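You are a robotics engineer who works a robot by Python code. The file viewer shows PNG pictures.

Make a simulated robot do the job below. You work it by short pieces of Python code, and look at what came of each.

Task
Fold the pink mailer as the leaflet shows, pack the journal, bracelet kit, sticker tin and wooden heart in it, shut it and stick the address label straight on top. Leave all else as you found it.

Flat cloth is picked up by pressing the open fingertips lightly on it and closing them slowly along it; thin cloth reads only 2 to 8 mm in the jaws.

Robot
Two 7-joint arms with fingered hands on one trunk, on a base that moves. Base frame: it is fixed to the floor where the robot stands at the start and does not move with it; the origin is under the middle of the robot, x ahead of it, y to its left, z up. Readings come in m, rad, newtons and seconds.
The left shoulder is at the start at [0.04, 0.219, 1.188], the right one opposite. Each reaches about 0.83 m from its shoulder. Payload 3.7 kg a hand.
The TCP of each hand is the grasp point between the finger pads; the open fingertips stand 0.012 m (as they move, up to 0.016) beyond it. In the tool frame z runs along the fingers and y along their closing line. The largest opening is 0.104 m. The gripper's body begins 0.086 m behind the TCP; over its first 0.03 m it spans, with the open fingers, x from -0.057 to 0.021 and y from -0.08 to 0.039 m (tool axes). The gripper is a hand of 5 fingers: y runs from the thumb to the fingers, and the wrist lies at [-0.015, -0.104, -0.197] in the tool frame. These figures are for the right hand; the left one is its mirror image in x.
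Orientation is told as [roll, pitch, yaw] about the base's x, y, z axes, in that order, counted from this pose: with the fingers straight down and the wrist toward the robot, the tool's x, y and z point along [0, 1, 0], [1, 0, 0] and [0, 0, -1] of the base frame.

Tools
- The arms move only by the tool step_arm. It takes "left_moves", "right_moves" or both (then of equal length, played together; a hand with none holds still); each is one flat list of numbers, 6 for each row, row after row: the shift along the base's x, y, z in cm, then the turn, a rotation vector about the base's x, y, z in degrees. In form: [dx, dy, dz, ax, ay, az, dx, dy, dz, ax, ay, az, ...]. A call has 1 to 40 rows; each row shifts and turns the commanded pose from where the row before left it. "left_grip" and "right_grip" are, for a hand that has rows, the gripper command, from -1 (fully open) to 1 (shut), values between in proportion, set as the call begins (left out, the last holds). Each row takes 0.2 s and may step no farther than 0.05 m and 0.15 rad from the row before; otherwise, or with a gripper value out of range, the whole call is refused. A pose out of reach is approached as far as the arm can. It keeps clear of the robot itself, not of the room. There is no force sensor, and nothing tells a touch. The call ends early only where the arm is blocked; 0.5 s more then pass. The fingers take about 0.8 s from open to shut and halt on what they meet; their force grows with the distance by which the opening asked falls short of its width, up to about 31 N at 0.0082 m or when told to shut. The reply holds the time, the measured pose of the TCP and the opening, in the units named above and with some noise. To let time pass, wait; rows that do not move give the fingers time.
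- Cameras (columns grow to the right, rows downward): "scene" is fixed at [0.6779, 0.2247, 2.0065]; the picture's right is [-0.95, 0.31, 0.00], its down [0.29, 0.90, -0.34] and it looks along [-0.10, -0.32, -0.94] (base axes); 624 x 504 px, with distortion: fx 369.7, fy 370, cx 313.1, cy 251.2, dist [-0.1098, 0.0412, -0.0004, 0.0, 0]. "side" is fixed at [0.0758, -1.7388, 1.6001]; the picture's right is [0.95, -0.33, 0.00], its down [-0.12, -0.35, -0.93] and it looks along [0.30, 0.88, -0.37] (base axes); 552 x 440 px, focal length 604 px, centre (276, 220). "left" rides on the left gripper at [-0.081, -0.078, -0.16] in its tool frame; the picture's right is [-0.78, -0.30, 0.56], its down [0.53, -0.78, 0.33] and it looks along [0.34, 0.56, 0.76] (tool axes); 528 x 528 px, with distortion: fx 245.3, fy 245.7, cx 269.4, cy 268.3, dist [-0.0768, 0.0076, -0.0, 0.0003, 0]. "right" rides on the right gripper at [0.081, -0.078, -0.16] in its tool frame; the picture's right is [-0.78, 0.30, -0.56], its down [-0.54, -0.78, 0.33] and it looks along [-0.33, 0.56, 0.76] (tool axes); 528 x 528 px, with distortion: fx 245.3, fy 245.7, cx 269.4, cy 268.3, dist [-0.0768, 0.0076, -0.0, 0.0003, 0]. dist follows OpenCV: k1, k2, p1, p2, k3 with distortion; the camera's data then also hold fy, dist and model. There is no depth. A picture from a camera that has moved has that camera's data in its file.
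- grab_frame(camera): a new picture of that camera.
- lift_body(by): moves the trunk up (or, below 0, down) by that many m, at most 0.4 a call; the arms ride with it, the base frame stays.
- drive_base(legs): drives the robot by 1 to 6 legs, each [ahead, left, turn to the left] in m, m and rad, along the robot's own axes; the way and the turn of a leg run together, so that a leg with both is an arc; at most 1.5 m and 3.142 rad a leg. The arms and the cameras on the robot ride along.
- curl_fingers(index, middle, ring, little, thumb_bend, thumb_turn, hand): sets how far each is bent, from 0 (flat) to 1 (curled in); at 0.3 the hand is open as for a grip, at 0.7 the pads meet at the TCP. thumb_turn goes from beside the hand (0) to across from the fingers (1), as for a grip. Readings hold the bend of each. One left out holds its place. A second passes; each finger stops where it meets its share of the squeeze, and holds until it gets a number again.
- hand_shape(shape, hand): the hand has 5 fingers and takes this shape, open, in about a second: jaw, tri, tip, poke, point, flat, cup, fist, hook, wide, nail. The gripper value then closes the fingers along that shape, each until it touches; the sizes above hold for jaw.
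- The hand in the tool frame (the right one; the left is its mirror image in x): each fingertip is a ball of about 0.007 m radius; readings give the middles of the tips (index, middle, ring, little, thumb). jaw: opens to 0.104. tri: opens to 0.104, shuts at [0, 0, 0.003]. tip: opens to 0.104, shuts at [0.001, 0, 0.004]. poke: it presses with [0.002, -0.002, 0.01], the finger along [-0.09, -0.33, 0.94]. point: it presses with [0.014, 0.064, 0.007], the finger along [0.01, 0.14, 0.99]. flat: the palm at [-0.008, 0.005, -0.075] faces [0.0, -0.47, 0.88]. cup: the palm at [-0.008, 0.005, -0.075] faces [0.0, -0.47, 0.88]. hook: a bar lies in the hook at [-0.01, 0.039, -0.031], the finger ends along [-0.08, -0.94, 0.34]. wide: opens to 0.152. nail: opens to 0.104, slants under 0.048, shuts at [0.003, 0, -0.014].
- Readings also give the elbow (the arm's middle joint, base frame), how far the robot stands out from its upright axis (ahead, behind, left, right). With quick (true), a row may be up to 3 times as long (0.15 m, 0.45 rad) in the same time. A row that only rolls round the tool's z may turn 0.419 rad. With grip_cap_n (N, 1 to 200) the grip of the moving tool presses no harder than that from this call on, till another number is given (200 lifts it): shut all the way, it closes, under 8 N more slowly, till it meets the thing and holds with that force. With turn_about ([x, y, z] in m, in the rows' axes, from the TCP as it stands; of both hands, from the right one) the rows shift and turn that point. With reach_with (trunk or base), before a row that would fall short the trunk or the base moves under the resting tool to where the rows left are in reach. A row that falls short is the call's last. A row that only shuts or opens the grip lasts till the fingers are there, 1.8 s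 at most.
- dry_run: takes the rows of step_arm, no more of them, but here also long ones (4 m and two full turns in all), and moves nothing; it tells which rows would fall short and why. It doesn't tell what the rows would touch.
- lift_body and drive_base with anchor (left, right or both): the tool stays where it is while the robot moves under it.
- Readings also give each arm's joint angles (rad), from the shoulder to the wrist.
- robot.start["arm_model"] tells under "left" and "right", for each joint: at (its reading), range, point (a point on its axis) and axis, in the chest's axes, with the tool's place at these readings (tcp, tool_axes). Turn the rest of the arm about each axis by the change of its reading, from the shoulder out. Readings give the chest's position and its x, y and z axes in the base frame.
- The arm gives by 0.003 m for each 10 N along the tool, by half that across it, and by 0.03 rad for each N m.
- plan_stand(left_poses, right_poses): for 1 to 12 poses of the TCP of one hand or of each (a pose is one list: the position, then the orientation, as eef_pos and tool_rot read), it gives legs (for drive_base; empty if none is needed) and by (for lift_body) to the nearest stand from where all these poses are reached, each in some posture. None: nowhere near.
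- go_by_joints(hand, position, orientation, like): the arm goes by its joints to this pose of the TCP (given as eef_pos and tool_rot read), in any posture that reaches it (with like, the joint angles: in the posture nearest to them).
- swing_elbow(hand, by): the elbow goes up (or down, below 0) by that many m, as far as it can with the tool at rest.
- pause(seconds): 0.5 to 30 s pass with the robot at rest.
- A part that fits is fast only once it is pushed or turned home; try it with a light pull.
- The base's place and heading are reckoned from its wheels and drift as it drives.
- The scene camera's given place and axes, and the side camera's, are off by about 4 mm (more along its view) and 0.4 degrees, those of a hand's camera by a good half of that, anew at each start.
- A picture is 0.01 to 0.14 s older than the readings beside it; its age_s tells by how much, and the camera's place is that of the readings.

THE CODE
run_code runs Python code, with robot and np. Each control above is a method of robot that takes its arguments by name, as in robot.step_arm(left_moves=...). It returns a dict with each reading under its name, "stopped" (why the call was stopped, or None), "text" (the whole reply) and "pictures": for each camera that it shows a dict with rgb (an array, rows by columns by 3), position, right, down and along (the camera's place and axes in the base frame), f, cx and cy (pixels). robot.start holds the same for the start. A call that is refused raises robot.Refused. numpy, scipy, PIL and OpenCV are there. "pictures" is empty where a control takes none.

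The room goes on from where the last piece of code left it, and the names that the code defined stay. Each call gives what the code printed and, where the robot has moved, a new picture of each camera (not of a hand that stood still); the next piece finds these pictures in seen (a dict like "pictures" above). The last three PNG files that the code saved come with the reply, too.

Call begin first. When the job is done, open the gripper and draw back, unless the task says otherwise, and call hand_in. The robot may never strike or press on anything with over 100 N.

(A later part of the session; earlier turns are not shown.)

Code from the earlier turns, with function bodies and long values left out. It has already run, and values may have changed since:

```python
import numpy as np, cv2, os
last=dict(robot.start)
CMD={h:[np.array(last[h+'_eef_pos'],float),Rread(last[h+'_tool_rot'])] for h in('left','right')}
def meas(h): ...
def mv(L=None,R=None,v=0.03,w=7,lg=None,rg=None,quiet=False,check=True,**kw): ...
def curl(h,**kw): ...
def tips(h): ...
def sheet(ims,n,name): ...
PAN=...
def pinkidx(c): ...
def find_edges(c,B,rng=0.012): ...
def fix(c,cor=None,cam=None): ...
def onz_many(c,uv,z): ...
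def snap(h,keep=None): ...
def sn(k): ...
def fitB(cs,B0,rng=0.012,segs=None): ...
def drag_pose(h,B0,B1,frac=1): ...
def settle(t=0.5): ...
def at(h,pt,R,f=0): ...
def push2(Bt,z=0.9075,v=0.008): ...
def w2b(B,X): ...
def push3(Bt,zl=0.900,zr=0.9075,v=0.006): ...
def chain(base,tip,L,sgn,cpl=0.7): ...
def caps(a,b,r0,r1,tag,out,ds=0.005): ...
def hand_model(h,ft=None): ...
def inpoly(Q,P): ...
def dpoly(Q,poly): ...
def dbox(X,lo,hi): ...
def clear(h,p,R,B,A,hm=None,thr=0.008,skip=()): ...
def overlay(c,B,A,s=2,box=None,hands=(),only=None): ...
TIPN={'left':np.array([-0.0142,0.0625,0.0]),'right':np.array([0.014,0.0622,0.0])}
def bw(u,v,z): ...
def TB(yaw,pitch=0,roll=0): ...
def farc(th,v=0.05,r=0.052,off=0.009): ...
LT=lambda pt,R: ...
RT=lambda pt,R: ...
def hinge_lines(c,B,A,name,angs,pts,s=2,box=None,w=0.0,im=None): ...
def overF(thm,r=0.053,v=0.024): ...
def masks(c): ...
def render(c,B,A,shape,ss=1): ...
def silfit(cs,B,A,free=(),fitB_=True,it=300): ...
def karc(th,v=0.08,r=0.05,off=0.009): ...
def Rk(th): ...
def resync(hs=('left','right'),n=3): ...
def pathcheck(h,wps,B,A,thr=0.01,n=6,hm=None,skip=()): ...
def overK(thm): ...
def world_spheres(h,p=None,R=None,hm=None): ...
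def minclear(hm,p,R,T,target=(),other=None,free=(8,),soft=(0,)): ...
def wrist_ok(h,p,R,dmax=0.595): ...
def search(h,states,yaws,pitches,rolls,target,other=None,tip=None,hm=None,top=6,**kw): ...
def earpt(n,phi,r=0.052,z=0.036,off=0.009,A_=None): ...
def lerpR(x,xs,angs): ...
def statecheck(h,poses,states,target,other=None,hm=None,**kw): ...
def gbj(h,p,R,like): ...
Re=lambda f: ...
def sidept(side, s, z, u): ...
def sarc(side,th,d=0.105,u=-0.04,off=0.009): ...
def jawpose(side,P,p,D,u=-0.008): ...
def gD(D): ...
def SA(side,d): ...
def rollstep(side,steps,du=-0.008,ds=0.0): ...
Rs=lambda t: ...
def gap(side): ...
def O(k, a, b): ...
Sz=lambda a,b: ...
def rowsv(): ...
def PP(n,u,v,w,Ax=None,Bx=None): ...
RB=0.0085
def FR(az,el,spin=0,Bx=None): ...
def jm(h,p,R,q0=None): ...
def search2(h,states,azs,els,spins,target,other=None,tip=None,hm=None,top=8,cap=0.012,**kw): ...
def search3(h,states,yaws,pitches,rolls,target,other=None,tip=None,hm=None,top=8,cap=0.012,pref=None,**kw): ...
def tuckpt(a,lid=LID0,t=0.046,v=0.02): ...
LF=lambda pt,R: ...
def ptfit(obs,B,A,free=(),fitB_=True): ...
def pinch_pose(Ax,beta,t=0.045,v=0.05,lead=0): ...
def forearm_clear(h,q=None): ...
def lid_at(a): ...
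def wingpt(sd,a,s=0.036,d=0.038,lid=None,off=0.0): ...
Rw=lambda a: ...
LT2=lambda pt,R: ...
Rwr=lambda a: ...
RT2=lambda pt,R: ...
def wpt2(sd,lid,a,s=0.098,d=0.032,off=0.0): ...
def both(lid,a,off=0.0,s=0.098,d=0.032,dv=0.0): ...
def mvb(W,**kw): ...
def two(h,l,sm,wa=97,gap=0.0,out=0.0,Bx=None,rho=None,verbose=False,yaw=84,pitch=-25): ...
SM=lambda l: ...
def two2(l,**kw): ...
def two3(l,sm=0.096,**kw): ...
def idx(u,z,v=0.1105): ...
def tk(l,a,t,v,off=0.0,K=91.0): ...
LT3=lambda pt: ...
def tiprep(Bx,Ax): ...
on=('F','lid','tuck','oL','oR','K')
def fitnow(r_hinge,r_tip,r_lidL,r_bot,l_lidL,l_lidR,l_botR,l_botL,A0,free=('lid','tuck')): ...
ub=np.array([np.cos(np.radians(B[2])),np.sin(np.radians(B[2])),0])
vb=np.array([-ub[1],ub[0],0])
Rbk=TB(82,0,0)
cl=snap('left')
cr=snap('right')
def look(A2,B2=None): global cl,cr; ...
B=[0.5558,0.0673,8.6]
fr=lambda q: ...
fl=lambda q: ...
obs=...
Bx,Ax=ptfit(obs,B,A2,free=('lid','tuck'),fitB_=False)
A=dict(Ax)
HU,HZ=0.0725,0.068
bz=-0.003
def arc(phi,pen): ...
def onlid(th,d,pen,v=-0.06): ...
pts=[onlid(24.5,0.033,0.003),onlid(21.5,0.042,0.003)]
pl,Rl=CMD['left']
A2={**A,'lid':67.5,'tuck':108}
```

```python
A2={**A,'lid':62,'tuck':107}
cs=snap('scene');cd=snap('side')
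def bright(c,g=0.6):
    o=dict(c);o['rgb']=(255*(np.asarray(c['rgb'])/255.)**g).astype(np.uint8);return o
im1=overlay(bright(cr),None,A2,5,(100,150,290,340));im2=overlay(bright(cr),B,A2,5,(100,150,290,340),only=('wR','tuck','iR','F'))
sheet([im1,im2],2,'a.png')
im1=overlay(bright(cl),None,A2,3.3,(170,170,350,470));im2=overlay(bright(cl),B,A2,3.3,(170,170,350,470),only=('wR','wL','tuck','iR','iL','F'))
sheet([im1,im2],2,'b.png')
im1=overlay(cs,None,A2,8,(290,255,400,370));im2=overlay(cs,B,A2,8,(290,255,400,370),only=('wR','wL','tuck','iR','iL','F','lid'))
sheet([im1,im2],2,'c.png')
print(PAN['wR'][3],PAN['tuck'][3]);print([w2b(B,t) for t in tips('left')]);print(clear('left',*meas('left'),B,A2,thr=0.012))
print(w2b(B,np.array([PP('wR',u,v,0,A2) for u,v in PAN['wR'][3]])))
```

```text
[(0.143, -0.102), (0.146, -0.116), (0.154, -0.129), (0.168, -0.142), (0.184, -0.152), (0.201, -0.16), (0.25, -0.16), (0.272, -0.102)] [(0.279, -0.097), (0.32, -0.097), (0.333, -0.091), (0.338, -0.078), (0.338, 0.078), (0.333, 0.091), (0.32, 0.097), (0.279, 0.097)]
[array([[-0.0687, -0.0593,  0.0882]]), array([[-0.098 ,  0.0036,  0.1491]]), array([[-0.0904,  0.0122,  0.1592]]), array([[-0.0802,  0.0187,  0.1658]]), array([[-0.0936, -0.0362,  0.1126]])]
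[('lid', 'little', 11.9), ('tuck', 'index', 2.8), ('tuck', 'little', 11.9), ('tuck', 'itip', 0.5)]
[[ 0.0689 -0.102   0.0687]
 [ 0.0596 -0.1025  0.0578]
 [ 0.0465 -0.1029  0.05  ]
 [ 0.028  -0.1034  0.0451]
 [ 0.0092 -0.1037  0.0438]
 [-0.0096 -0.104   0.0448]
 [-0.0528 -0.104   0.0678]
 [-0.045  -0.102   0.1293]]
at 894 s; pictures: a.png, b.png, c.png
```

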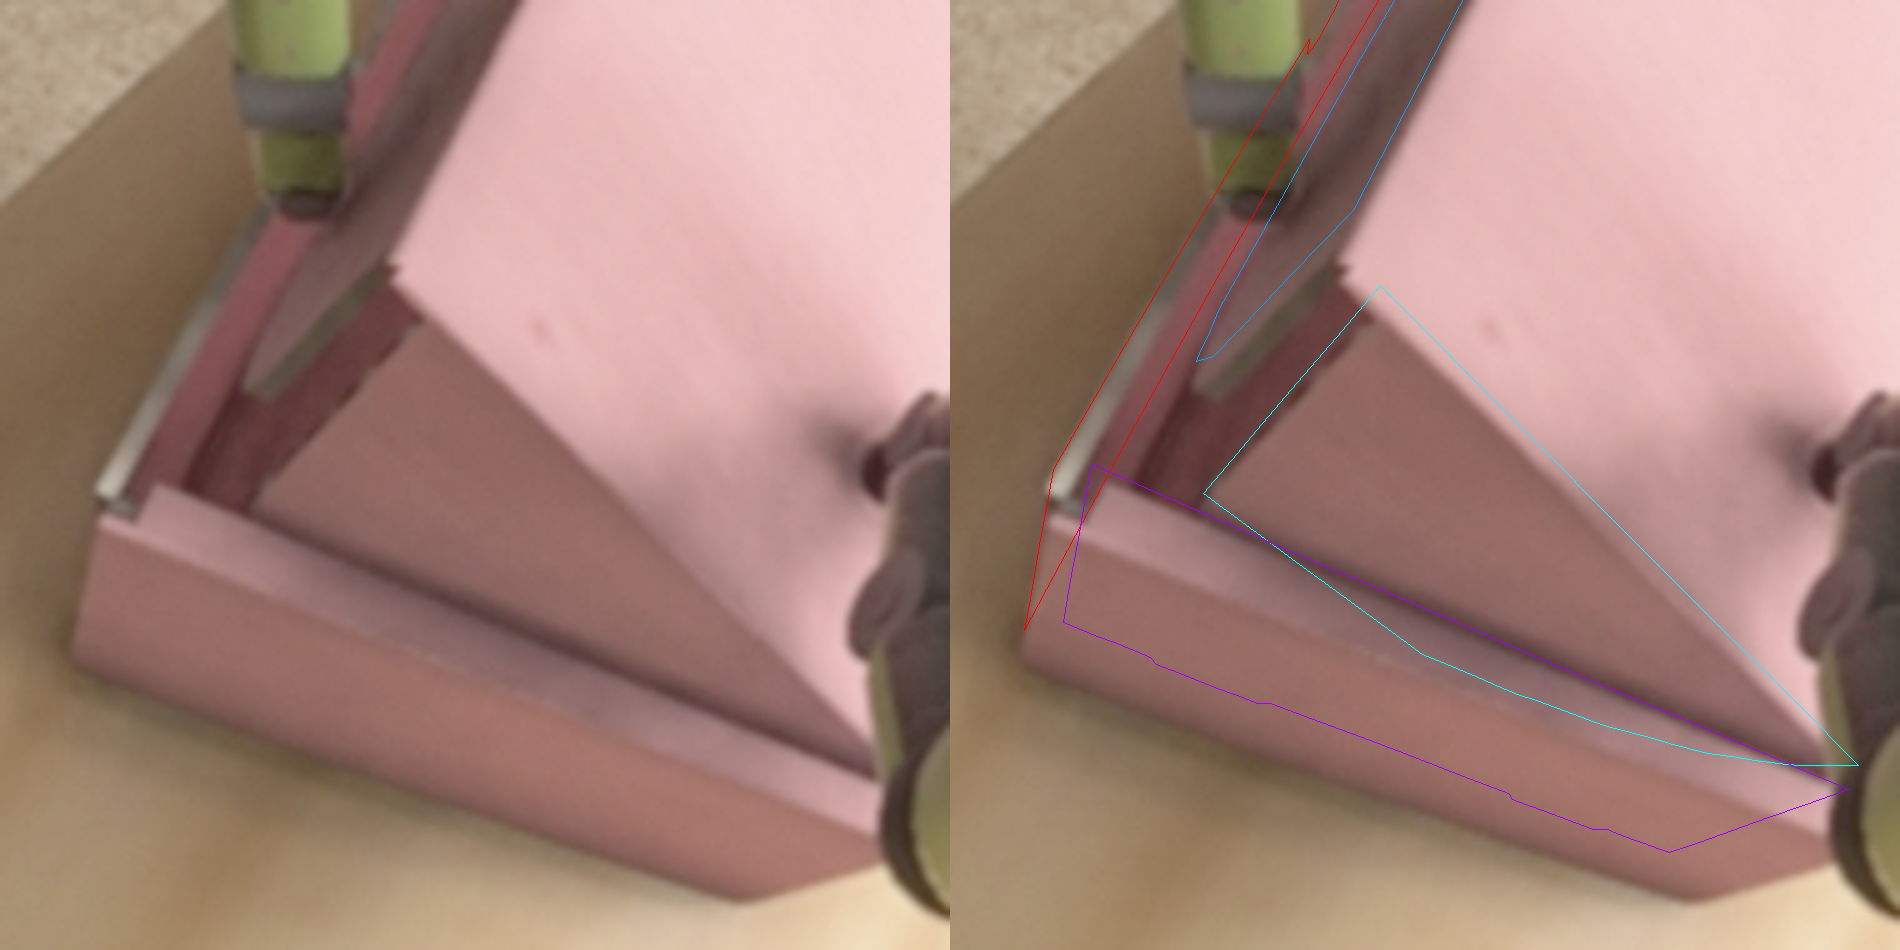

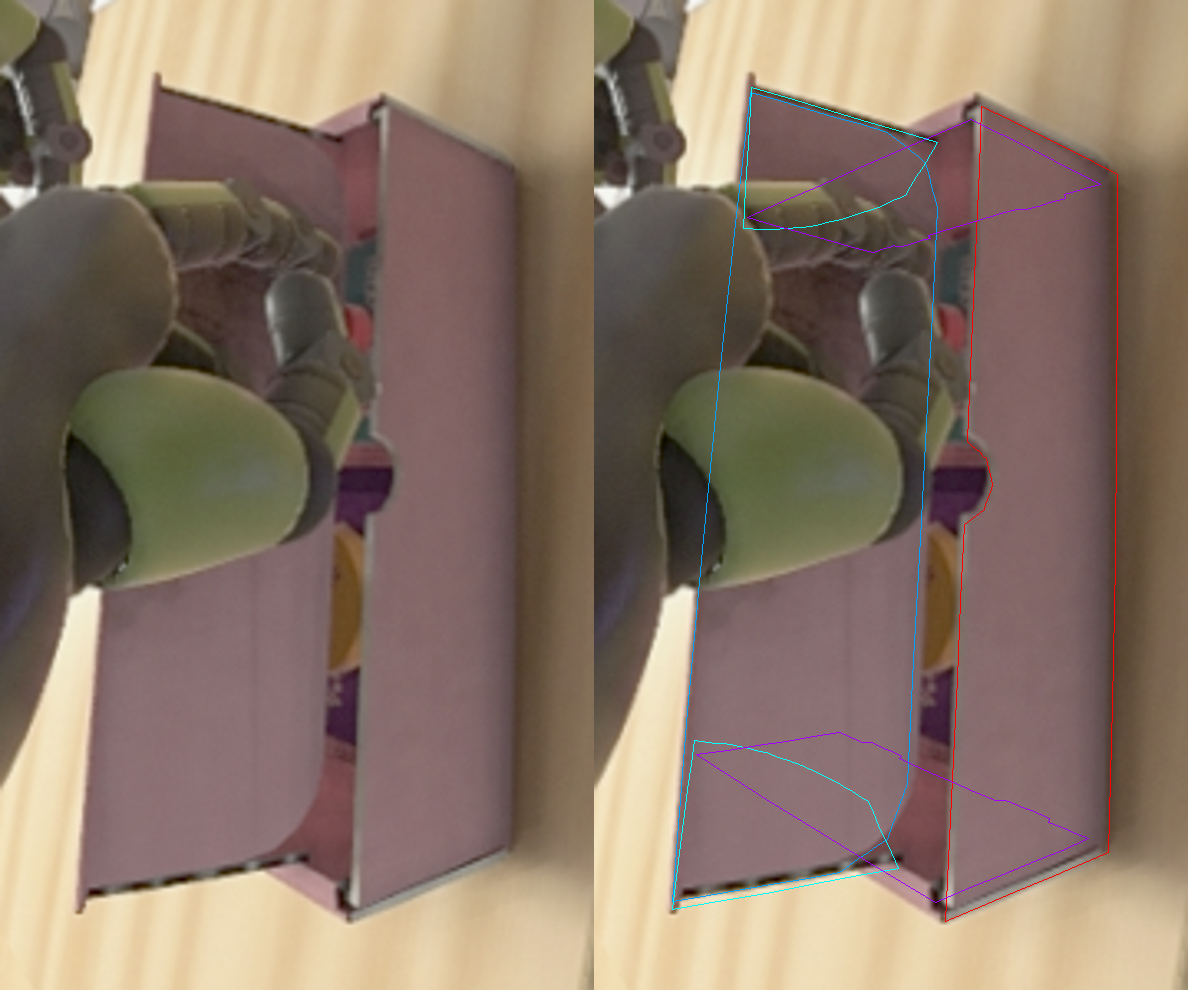

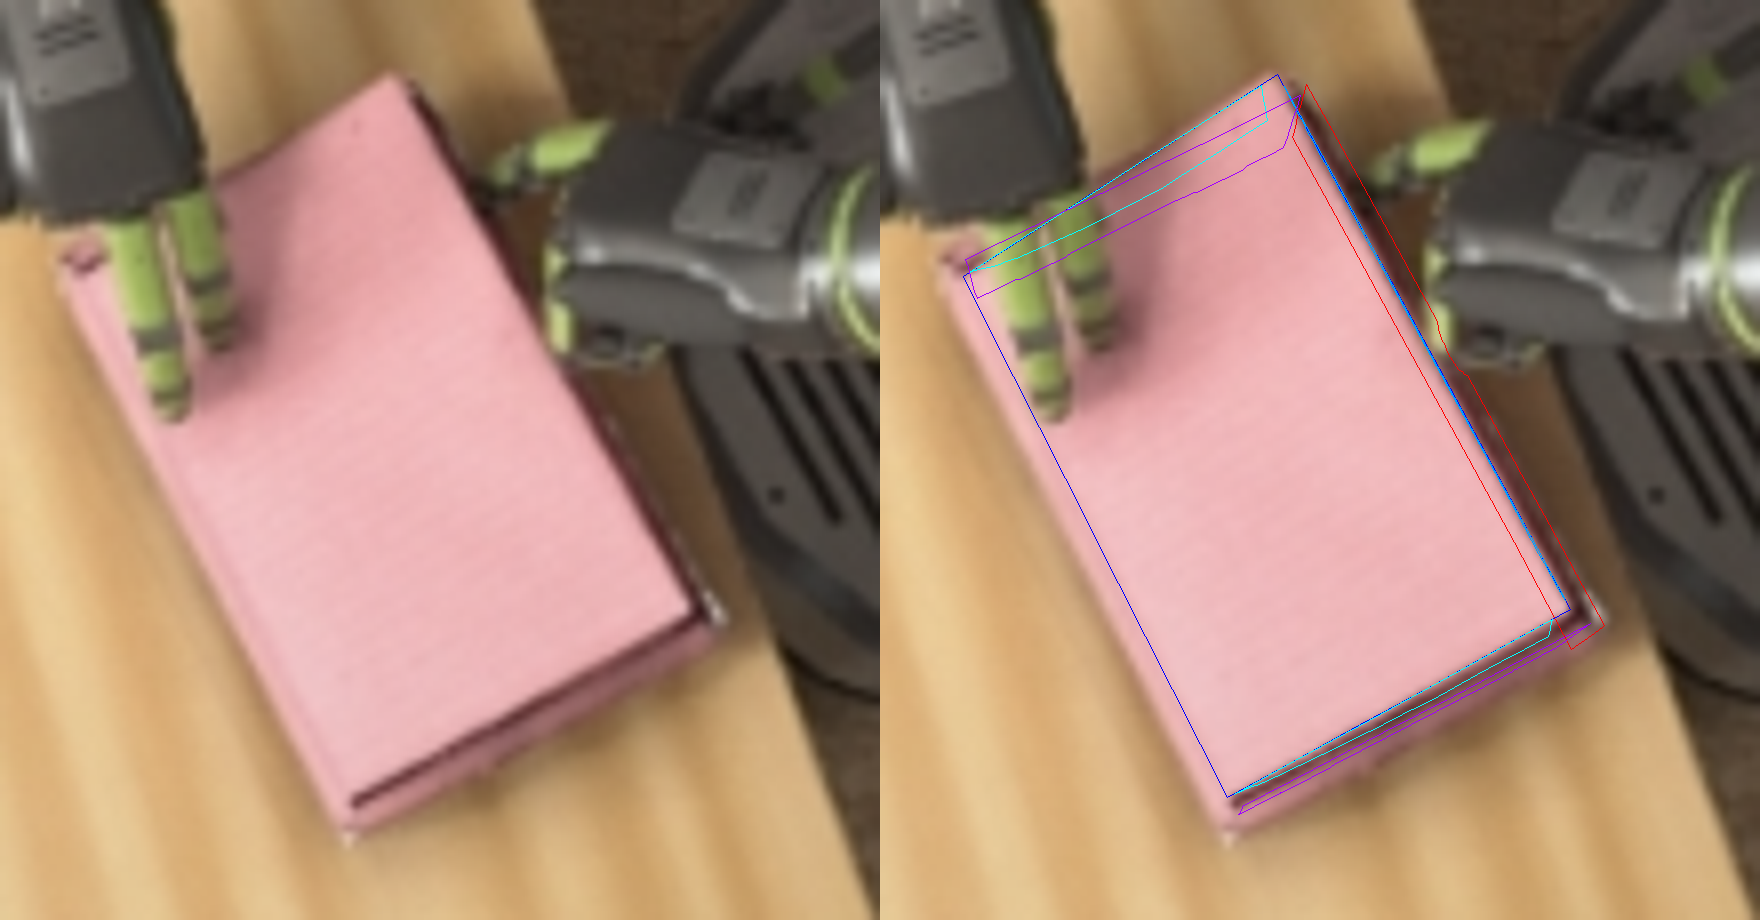

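```python
pts=[onlid(23.5,0.055,0.003),onlid(23.5,0.068,0.003)]
pl,Rl=CMD['left']
mv(R=[RT(p,Rbk) for p in pts],L=[(pl-0.0003*ub+[0,0,-0.002],Rl),(pl-0.0006*ub+[0,0,-0.004],Rl)],v=0.003);settle(0.5)
A2={**A,'lid':65,'tuck':108}
def look(A2,B2=None):
    global cl,cr
    cl=snap('left');cr=snap('right');B2=B2 or B
    sheet([overlay(bright(cl,.75),B2,A2,3,(150,170,400,470),only=on),overlay(bright(cr,.75),B2,A2,3.6,(90,110,340,360),only=on)],2,'a.png')
    tiprep(B2,A2);print('right tip',w2b(B2,tips('right')[0]),last['right_fingertips'][0])
look(A2)
```

```text
left pos [0.4656 0.0549 0.9908] rpy [ 16.2  -0.1 -50.2] err mm [-2.1  0.5  0.5] deg [ 0.1 -0.2 -0.2] w 0.096 elb [0.3037, 0.3835, 1.0961]
right pos [ 0.593  -0.0539  1.0028] rpy [ 0.1 -0.9 90. ] err mm [ 1.4 -1.7  3.1] deg [ 0.9  0.1 -0.6] w 0.0291 elb [0.3958, -0.3647, 1.1567]
tuck tip [[-0.0632 -0.      0.0677]] wall top inner [[-0.0706  0.05    0.0678]] theta 25.0 finger on tuck [ 0.043  -0.0589 -0.0105]
right tip [[ 0.0181 -0.0595  0.1022]] [0.0105, 0.0651, -0.0009]
at 896 s; pictures: scene, right, left, side, a.png
```

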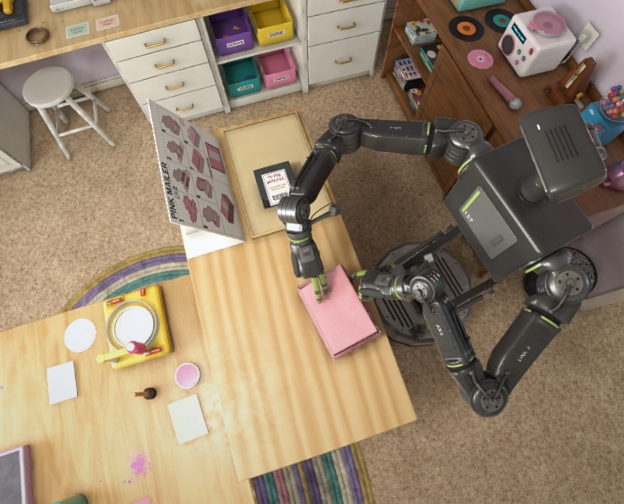

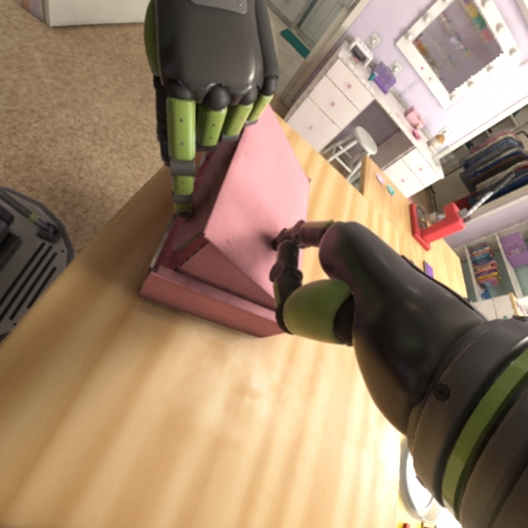

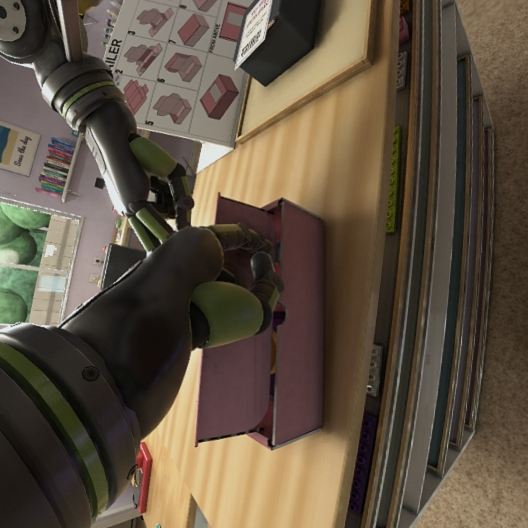

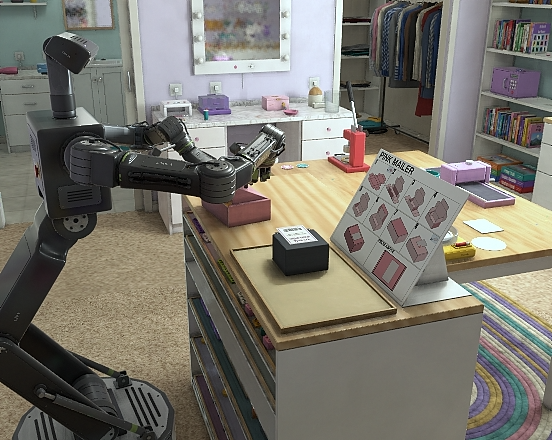

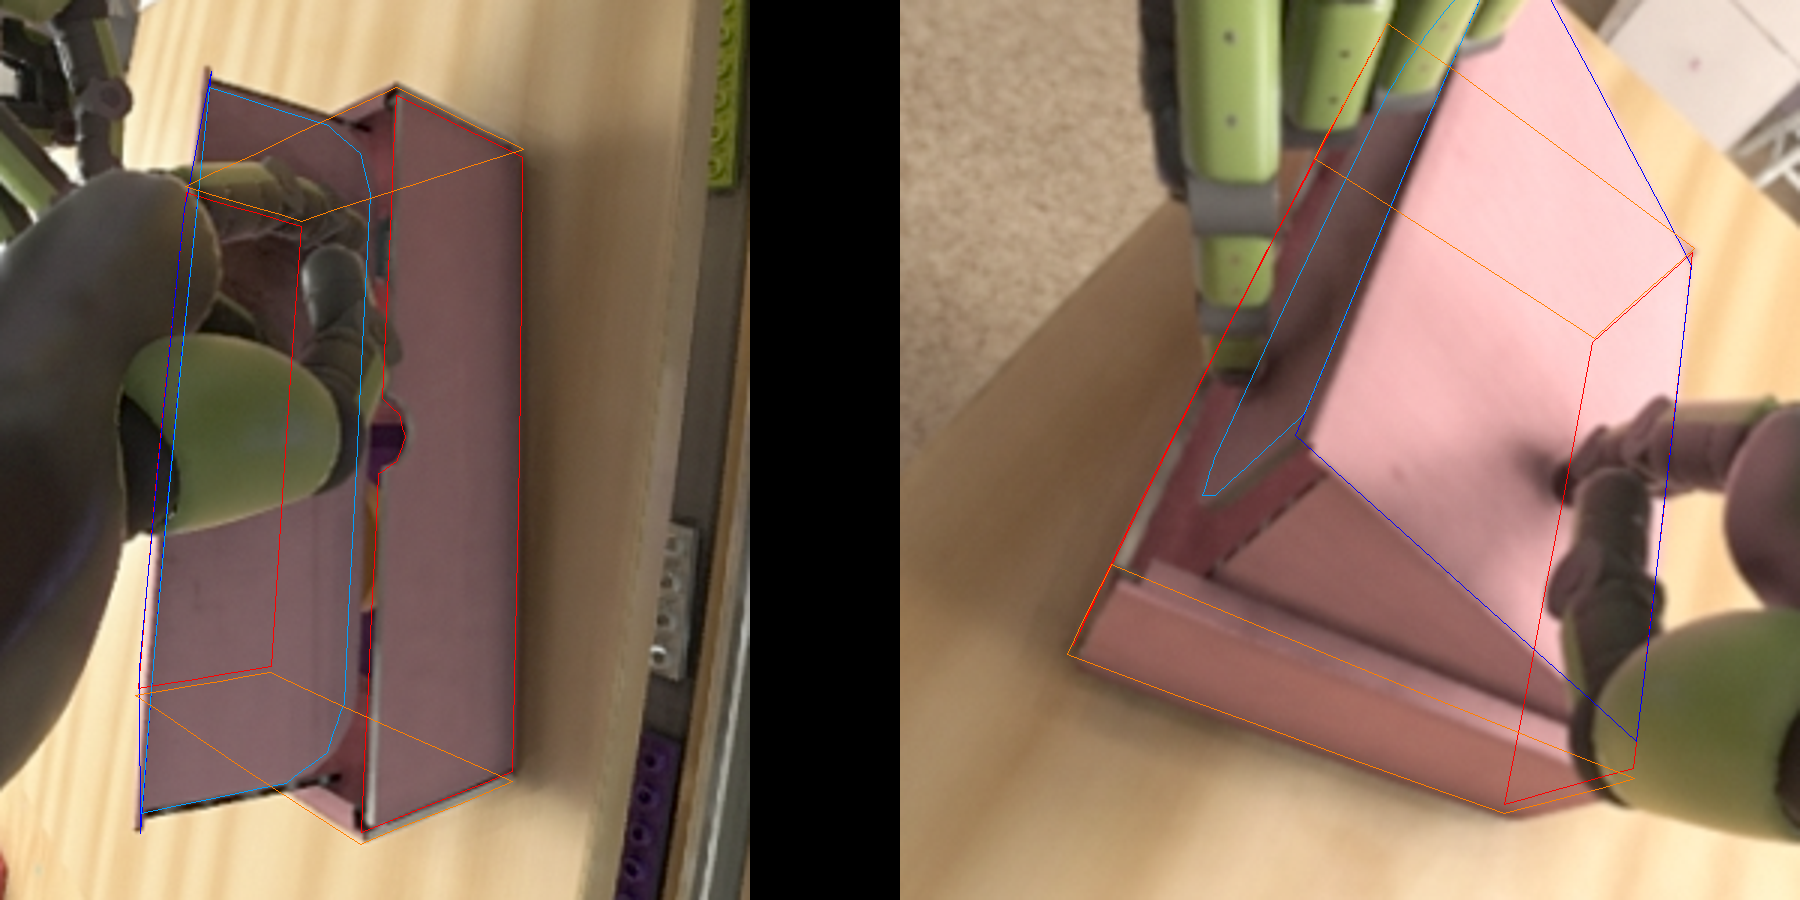

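```python
pts=[onlid(19.5,0.07,0.003),onlid(15,0.072,0.003)]
pl,Rl=CMD['left']
mv(R=[RT(p,Rbk) for p in pts],L=[(pl-0.002*ub+[0,0,-0.001],Rl),(pl-0.008*ub+[0,0,-0.001],Rl)],v=0.003);settle(0.5)
A2={**A,'lid':73,'tuck':101}
look(A2)
```

```text
left pos [0.459  0.0548 0.9905] rpy [ 16.3  -0.1 -50. ] err mm [-0.7  1.6  1.2] deg [ 0.1 -0.3  0.1] w 0.096 elb [0.3035, 0.3826, 1.096]
right pos [ 0.5839 -0.0554  0.9955] rpy [ 0.1 -1.1 90.1] err mm [ 0.1 -2.   4.1] deg [ 1.1  0.1 -0.5] w 0.0291 elb [0.3919, -0.371, 1.1507]
tuck tip [[-0.0691 -0.      0.0494]] wall top inner [[-0.0706  0.05    0.0678]] theta 17.0 finger on tuck [ 0.0254 -0.0581 -0.0134]
right tip [[ 0.007  -0.0597  0.0953]] [0.0121, 0.0647, -0.001]
at 898 s; pictures: scene, right, left, side, a.png
```

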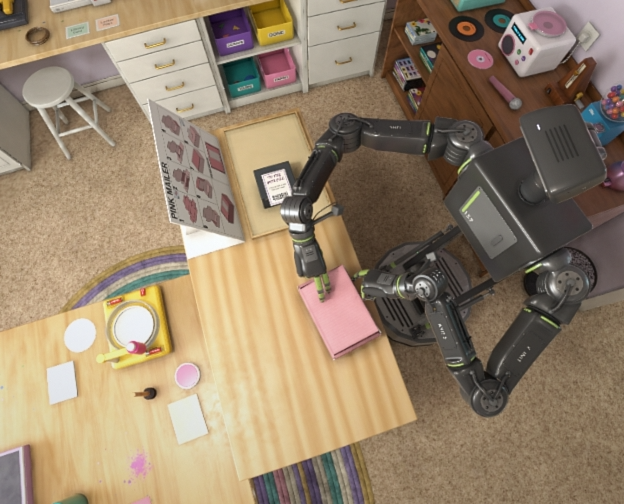

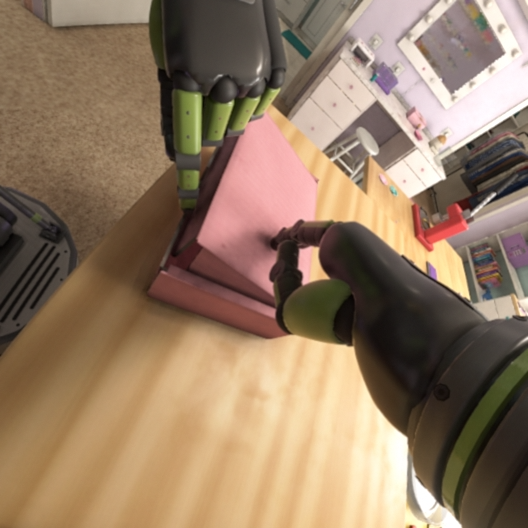

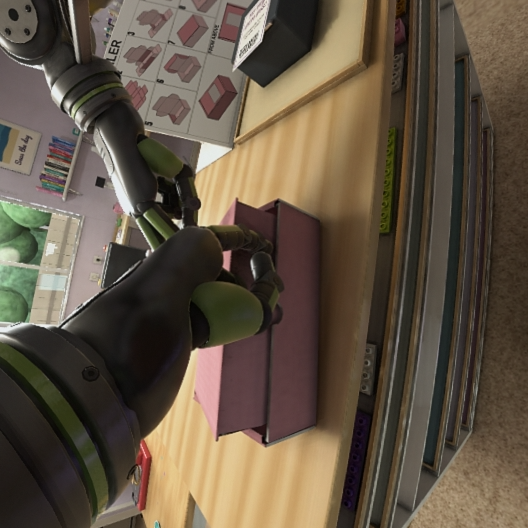

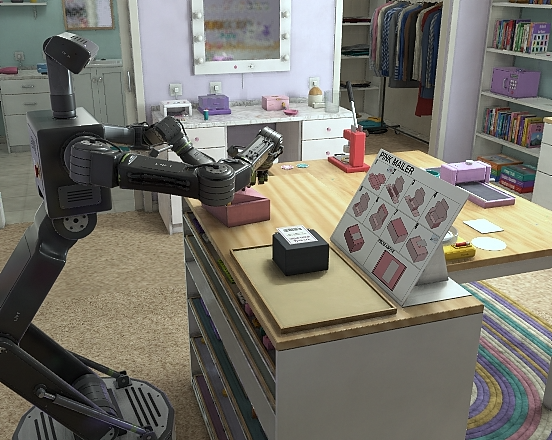

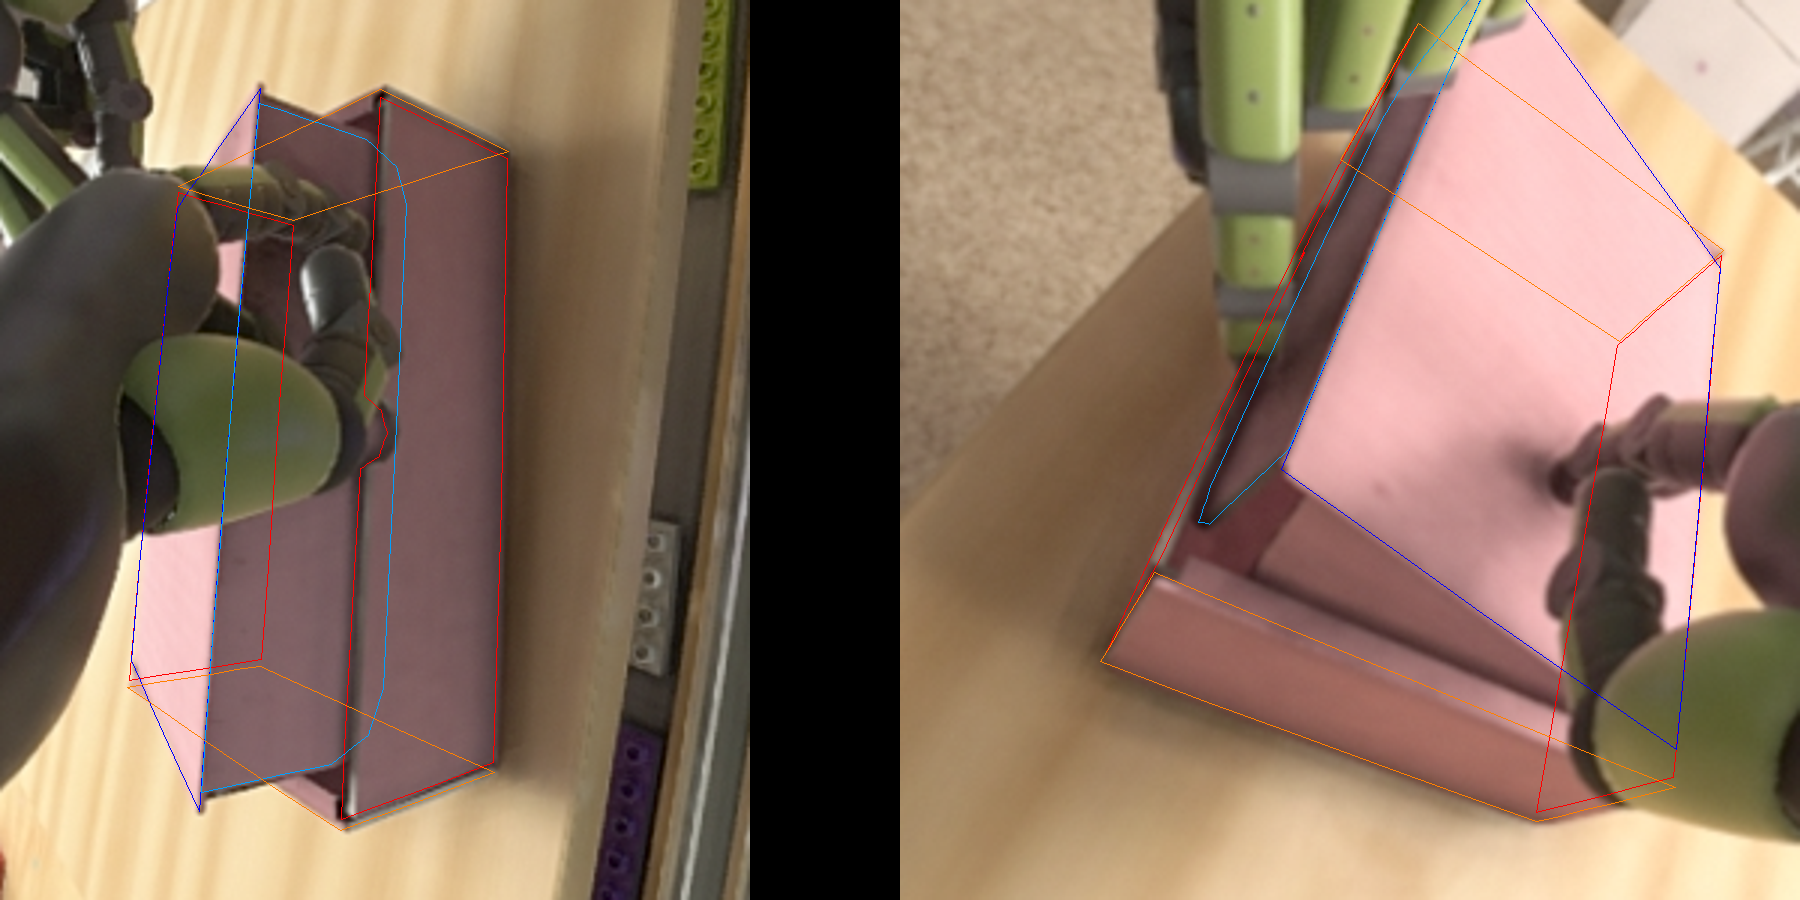

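```python
pl,Rl=CMD['left']
mv(L=[(pl-0.015*ub+[0,0,0.005],Rl),(pl-0.035*ub+0.03*vb+[0,0,0.03],Rl)],v=0.012)
pts=[onlid(10,0.072,0.003),onlid(4,0.072,0.003)]
mv(R=[RT(p,Rbk) for p in pts],v=0.003);settle(0.5)
A2={**A,'lid':84,'tuck':95}
look(A2)
```

```text
left pos [0.4192 0.0785 1.0195] rpy [ 16.3  -0.2 -50. ] err mm [-1.5  0.8  0.2] deg [-0.  -0.4  0. ] w 0.096 elb [0.2907, 0.4077, 1.1076]
right pos [ 0.5803 -0.0555  0.9816] rpy [ 0.1 -1.  90.2] err mm [-0.2 -1.6  3.6] deg [ 1.   0.1 -0.4] w 0.0289 elb [0.3927, -0.371, 1.1463]
tuck tip [[-0.0693 -0.      0.0229]] wall top inner [[-0.0706  0.05    0.0678]] theta 6.0 finger on tuck [-0.0299 -0.0288 -0.0469]
right tip [[ 0.0021 -0.0589  0.0812]] [0.0134, 0.065, -0.001]
at 902 s; pictures: scene, right, left, side, a.png
```

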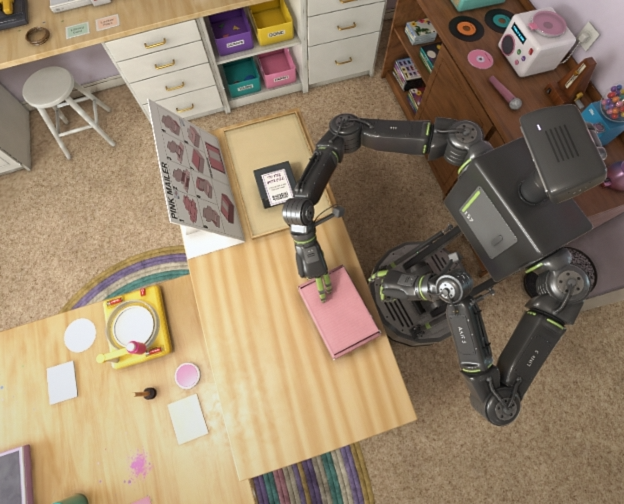

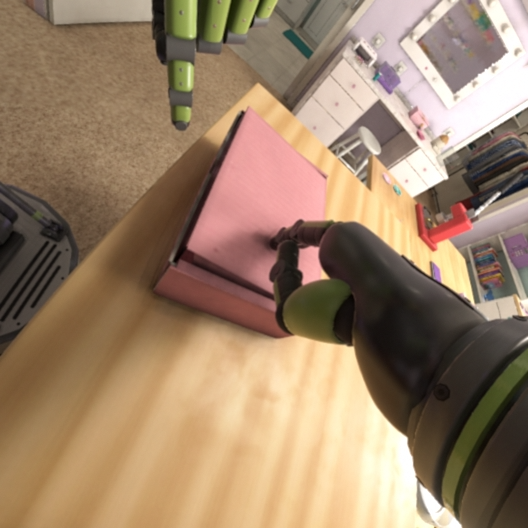

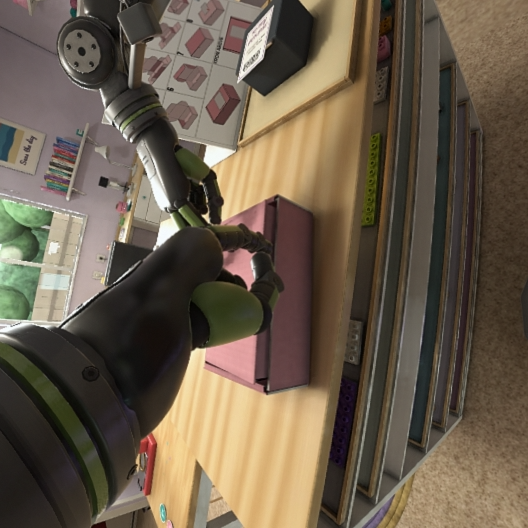

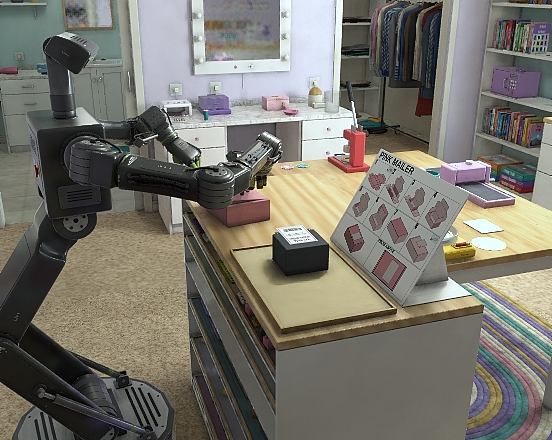

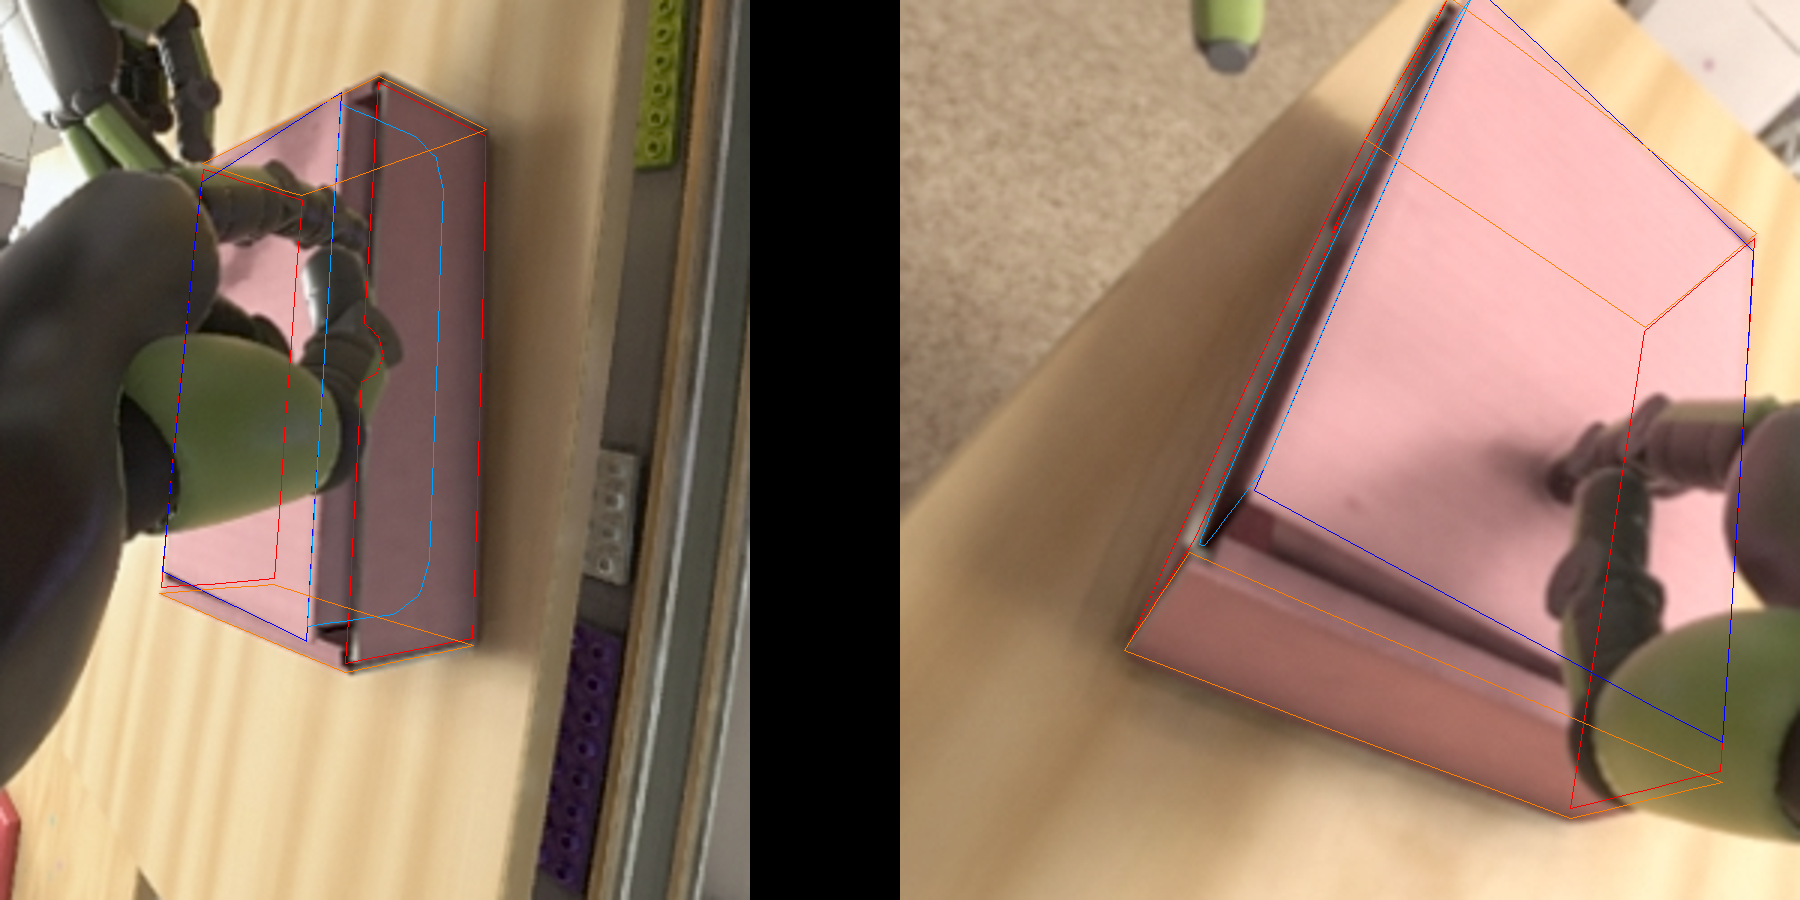

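```python
pts=[onlid(0,0.072,0.003),onlid(-2.5,0.072,0.003)]
mv(R=[RT(p,Rbk) for p in pts],v=0.002);settle(0.8)
A2={**A,'lid':90.5,'tuck':90}
look(A2)
```

```text
right pos [ 0.5797 -0.0559  0.9744] rpy [ 0.1 -1.2 90.3] err mm [-0.  -1.9  4.5] deg [ 1.2  0.1 -0.3] w 0.0289 elb [0.3893, -0.3745, 1.1407]
tuck tip [[-0.0685  0.      0.0071]] wall top inner [[-0.0706  0.05    0.0678]] theta -0.5 finger on tuck [-0.0469 -0.0288 -0.0452]
right tip [[ 0.0011 -0.0596  0.0743]] [0.0136, 0.0645, -0.0014]
at 904 s; pictures: scene, right, side, a.png
```

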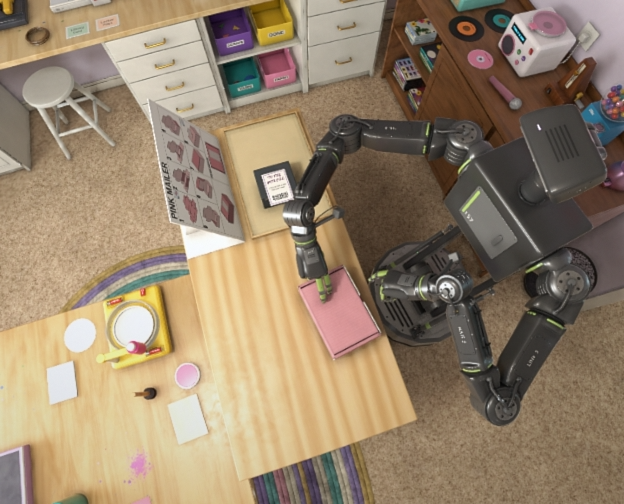

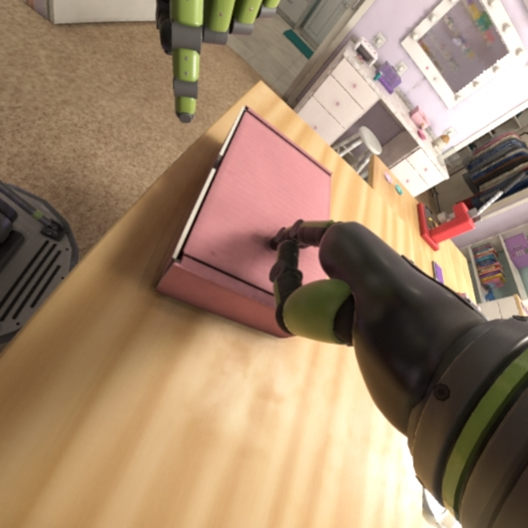

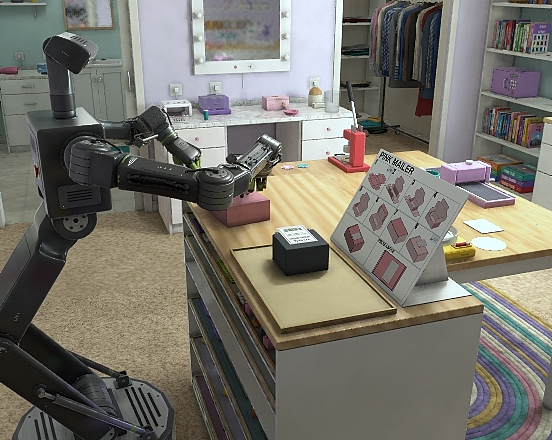

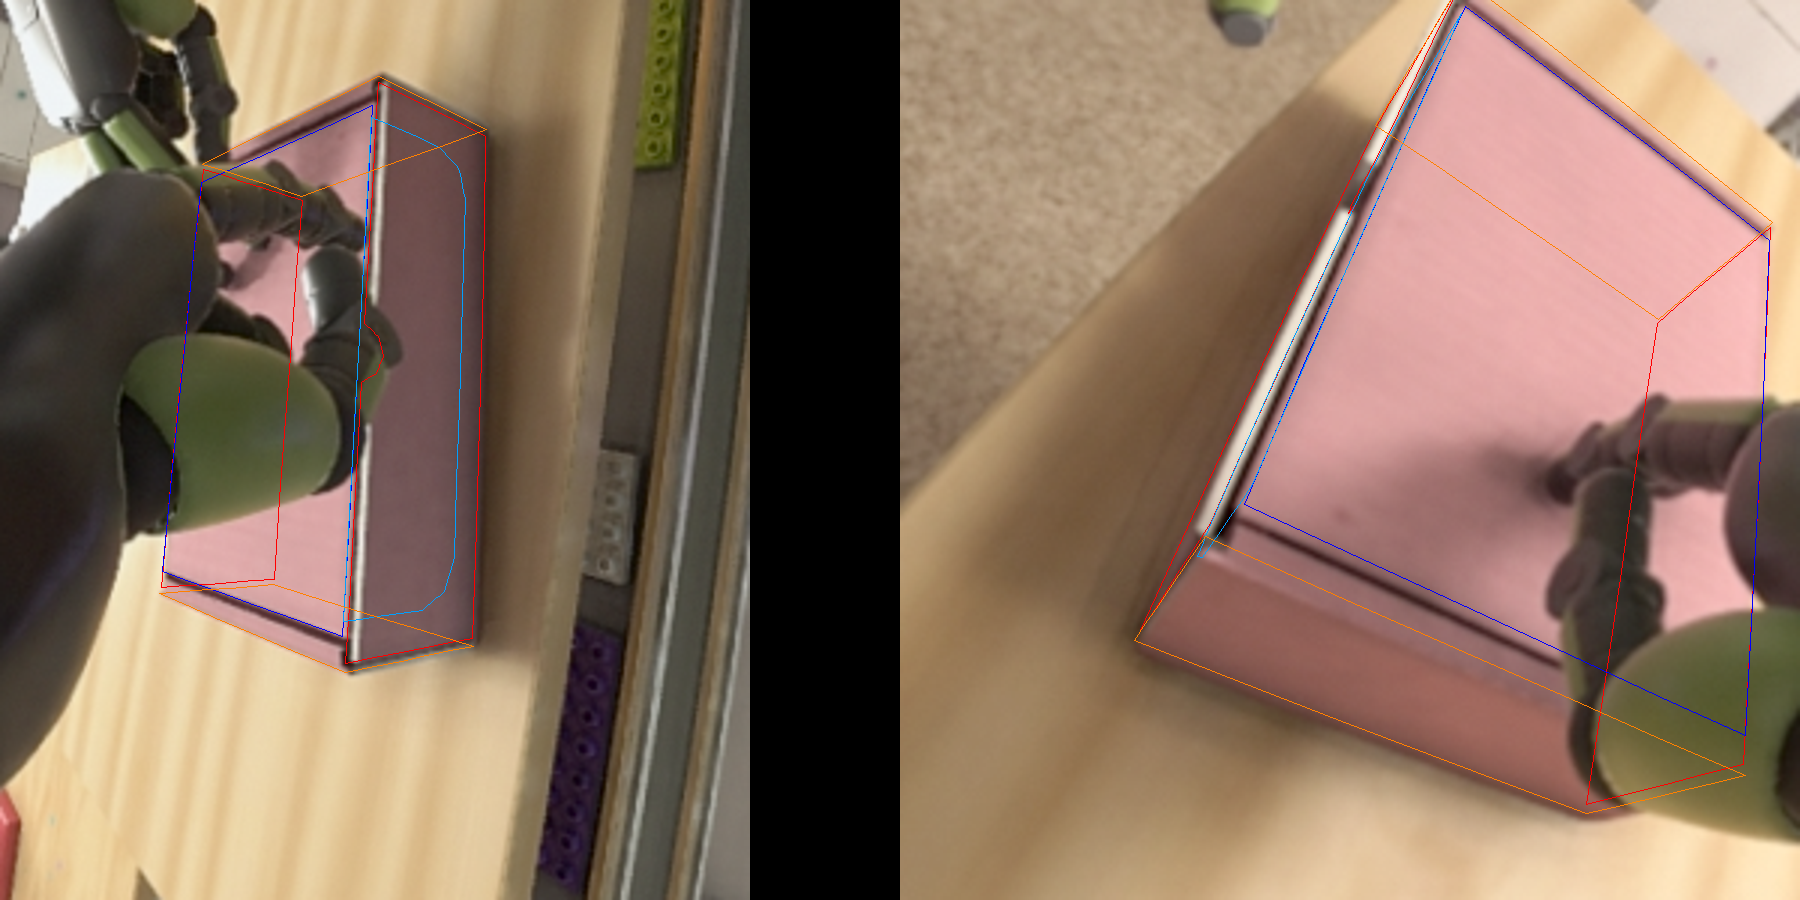

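```python
p,R=CMD['right']
mv(R=[(p+[0,0,0.015],R)],v=0.003);mv(R=[(p+[0,0,0.045],R)],v=0.01);settle(3.0)
look(A2)
```

```text
right pos [ 0.5798 -0.0554  0.987 ] rpy [ 0.  -0.6 90.3] err mm [ 0.1 -1.4  2.1] deg [ 0.6  0.  -0.3] w 0.028 elb [0.3926, -0.3703, 1.1445]
right pos [ 0.5806 -0.0552  1.0178] rpy [-0.  -0.7 90.3] err mm [ 0.9 -1.2  2.9] deg [ 0.7  0.  -0.3] w 0.028 elb [0.3919, -0.3706, 1.1544]
tuck tip [[-0.0685  0.      0.0071]] wall top inner [[-0.0706  0.05    0.0678]] theta -0.5 finger on tuck [-0.0469 -0.0288 -0.0452]
right tip [[ 0.0005 -0.0597  0.1158]] [0.0137, 0.063, -0.0001]
at 910 s; pictures: scene, right, side, a.png
```

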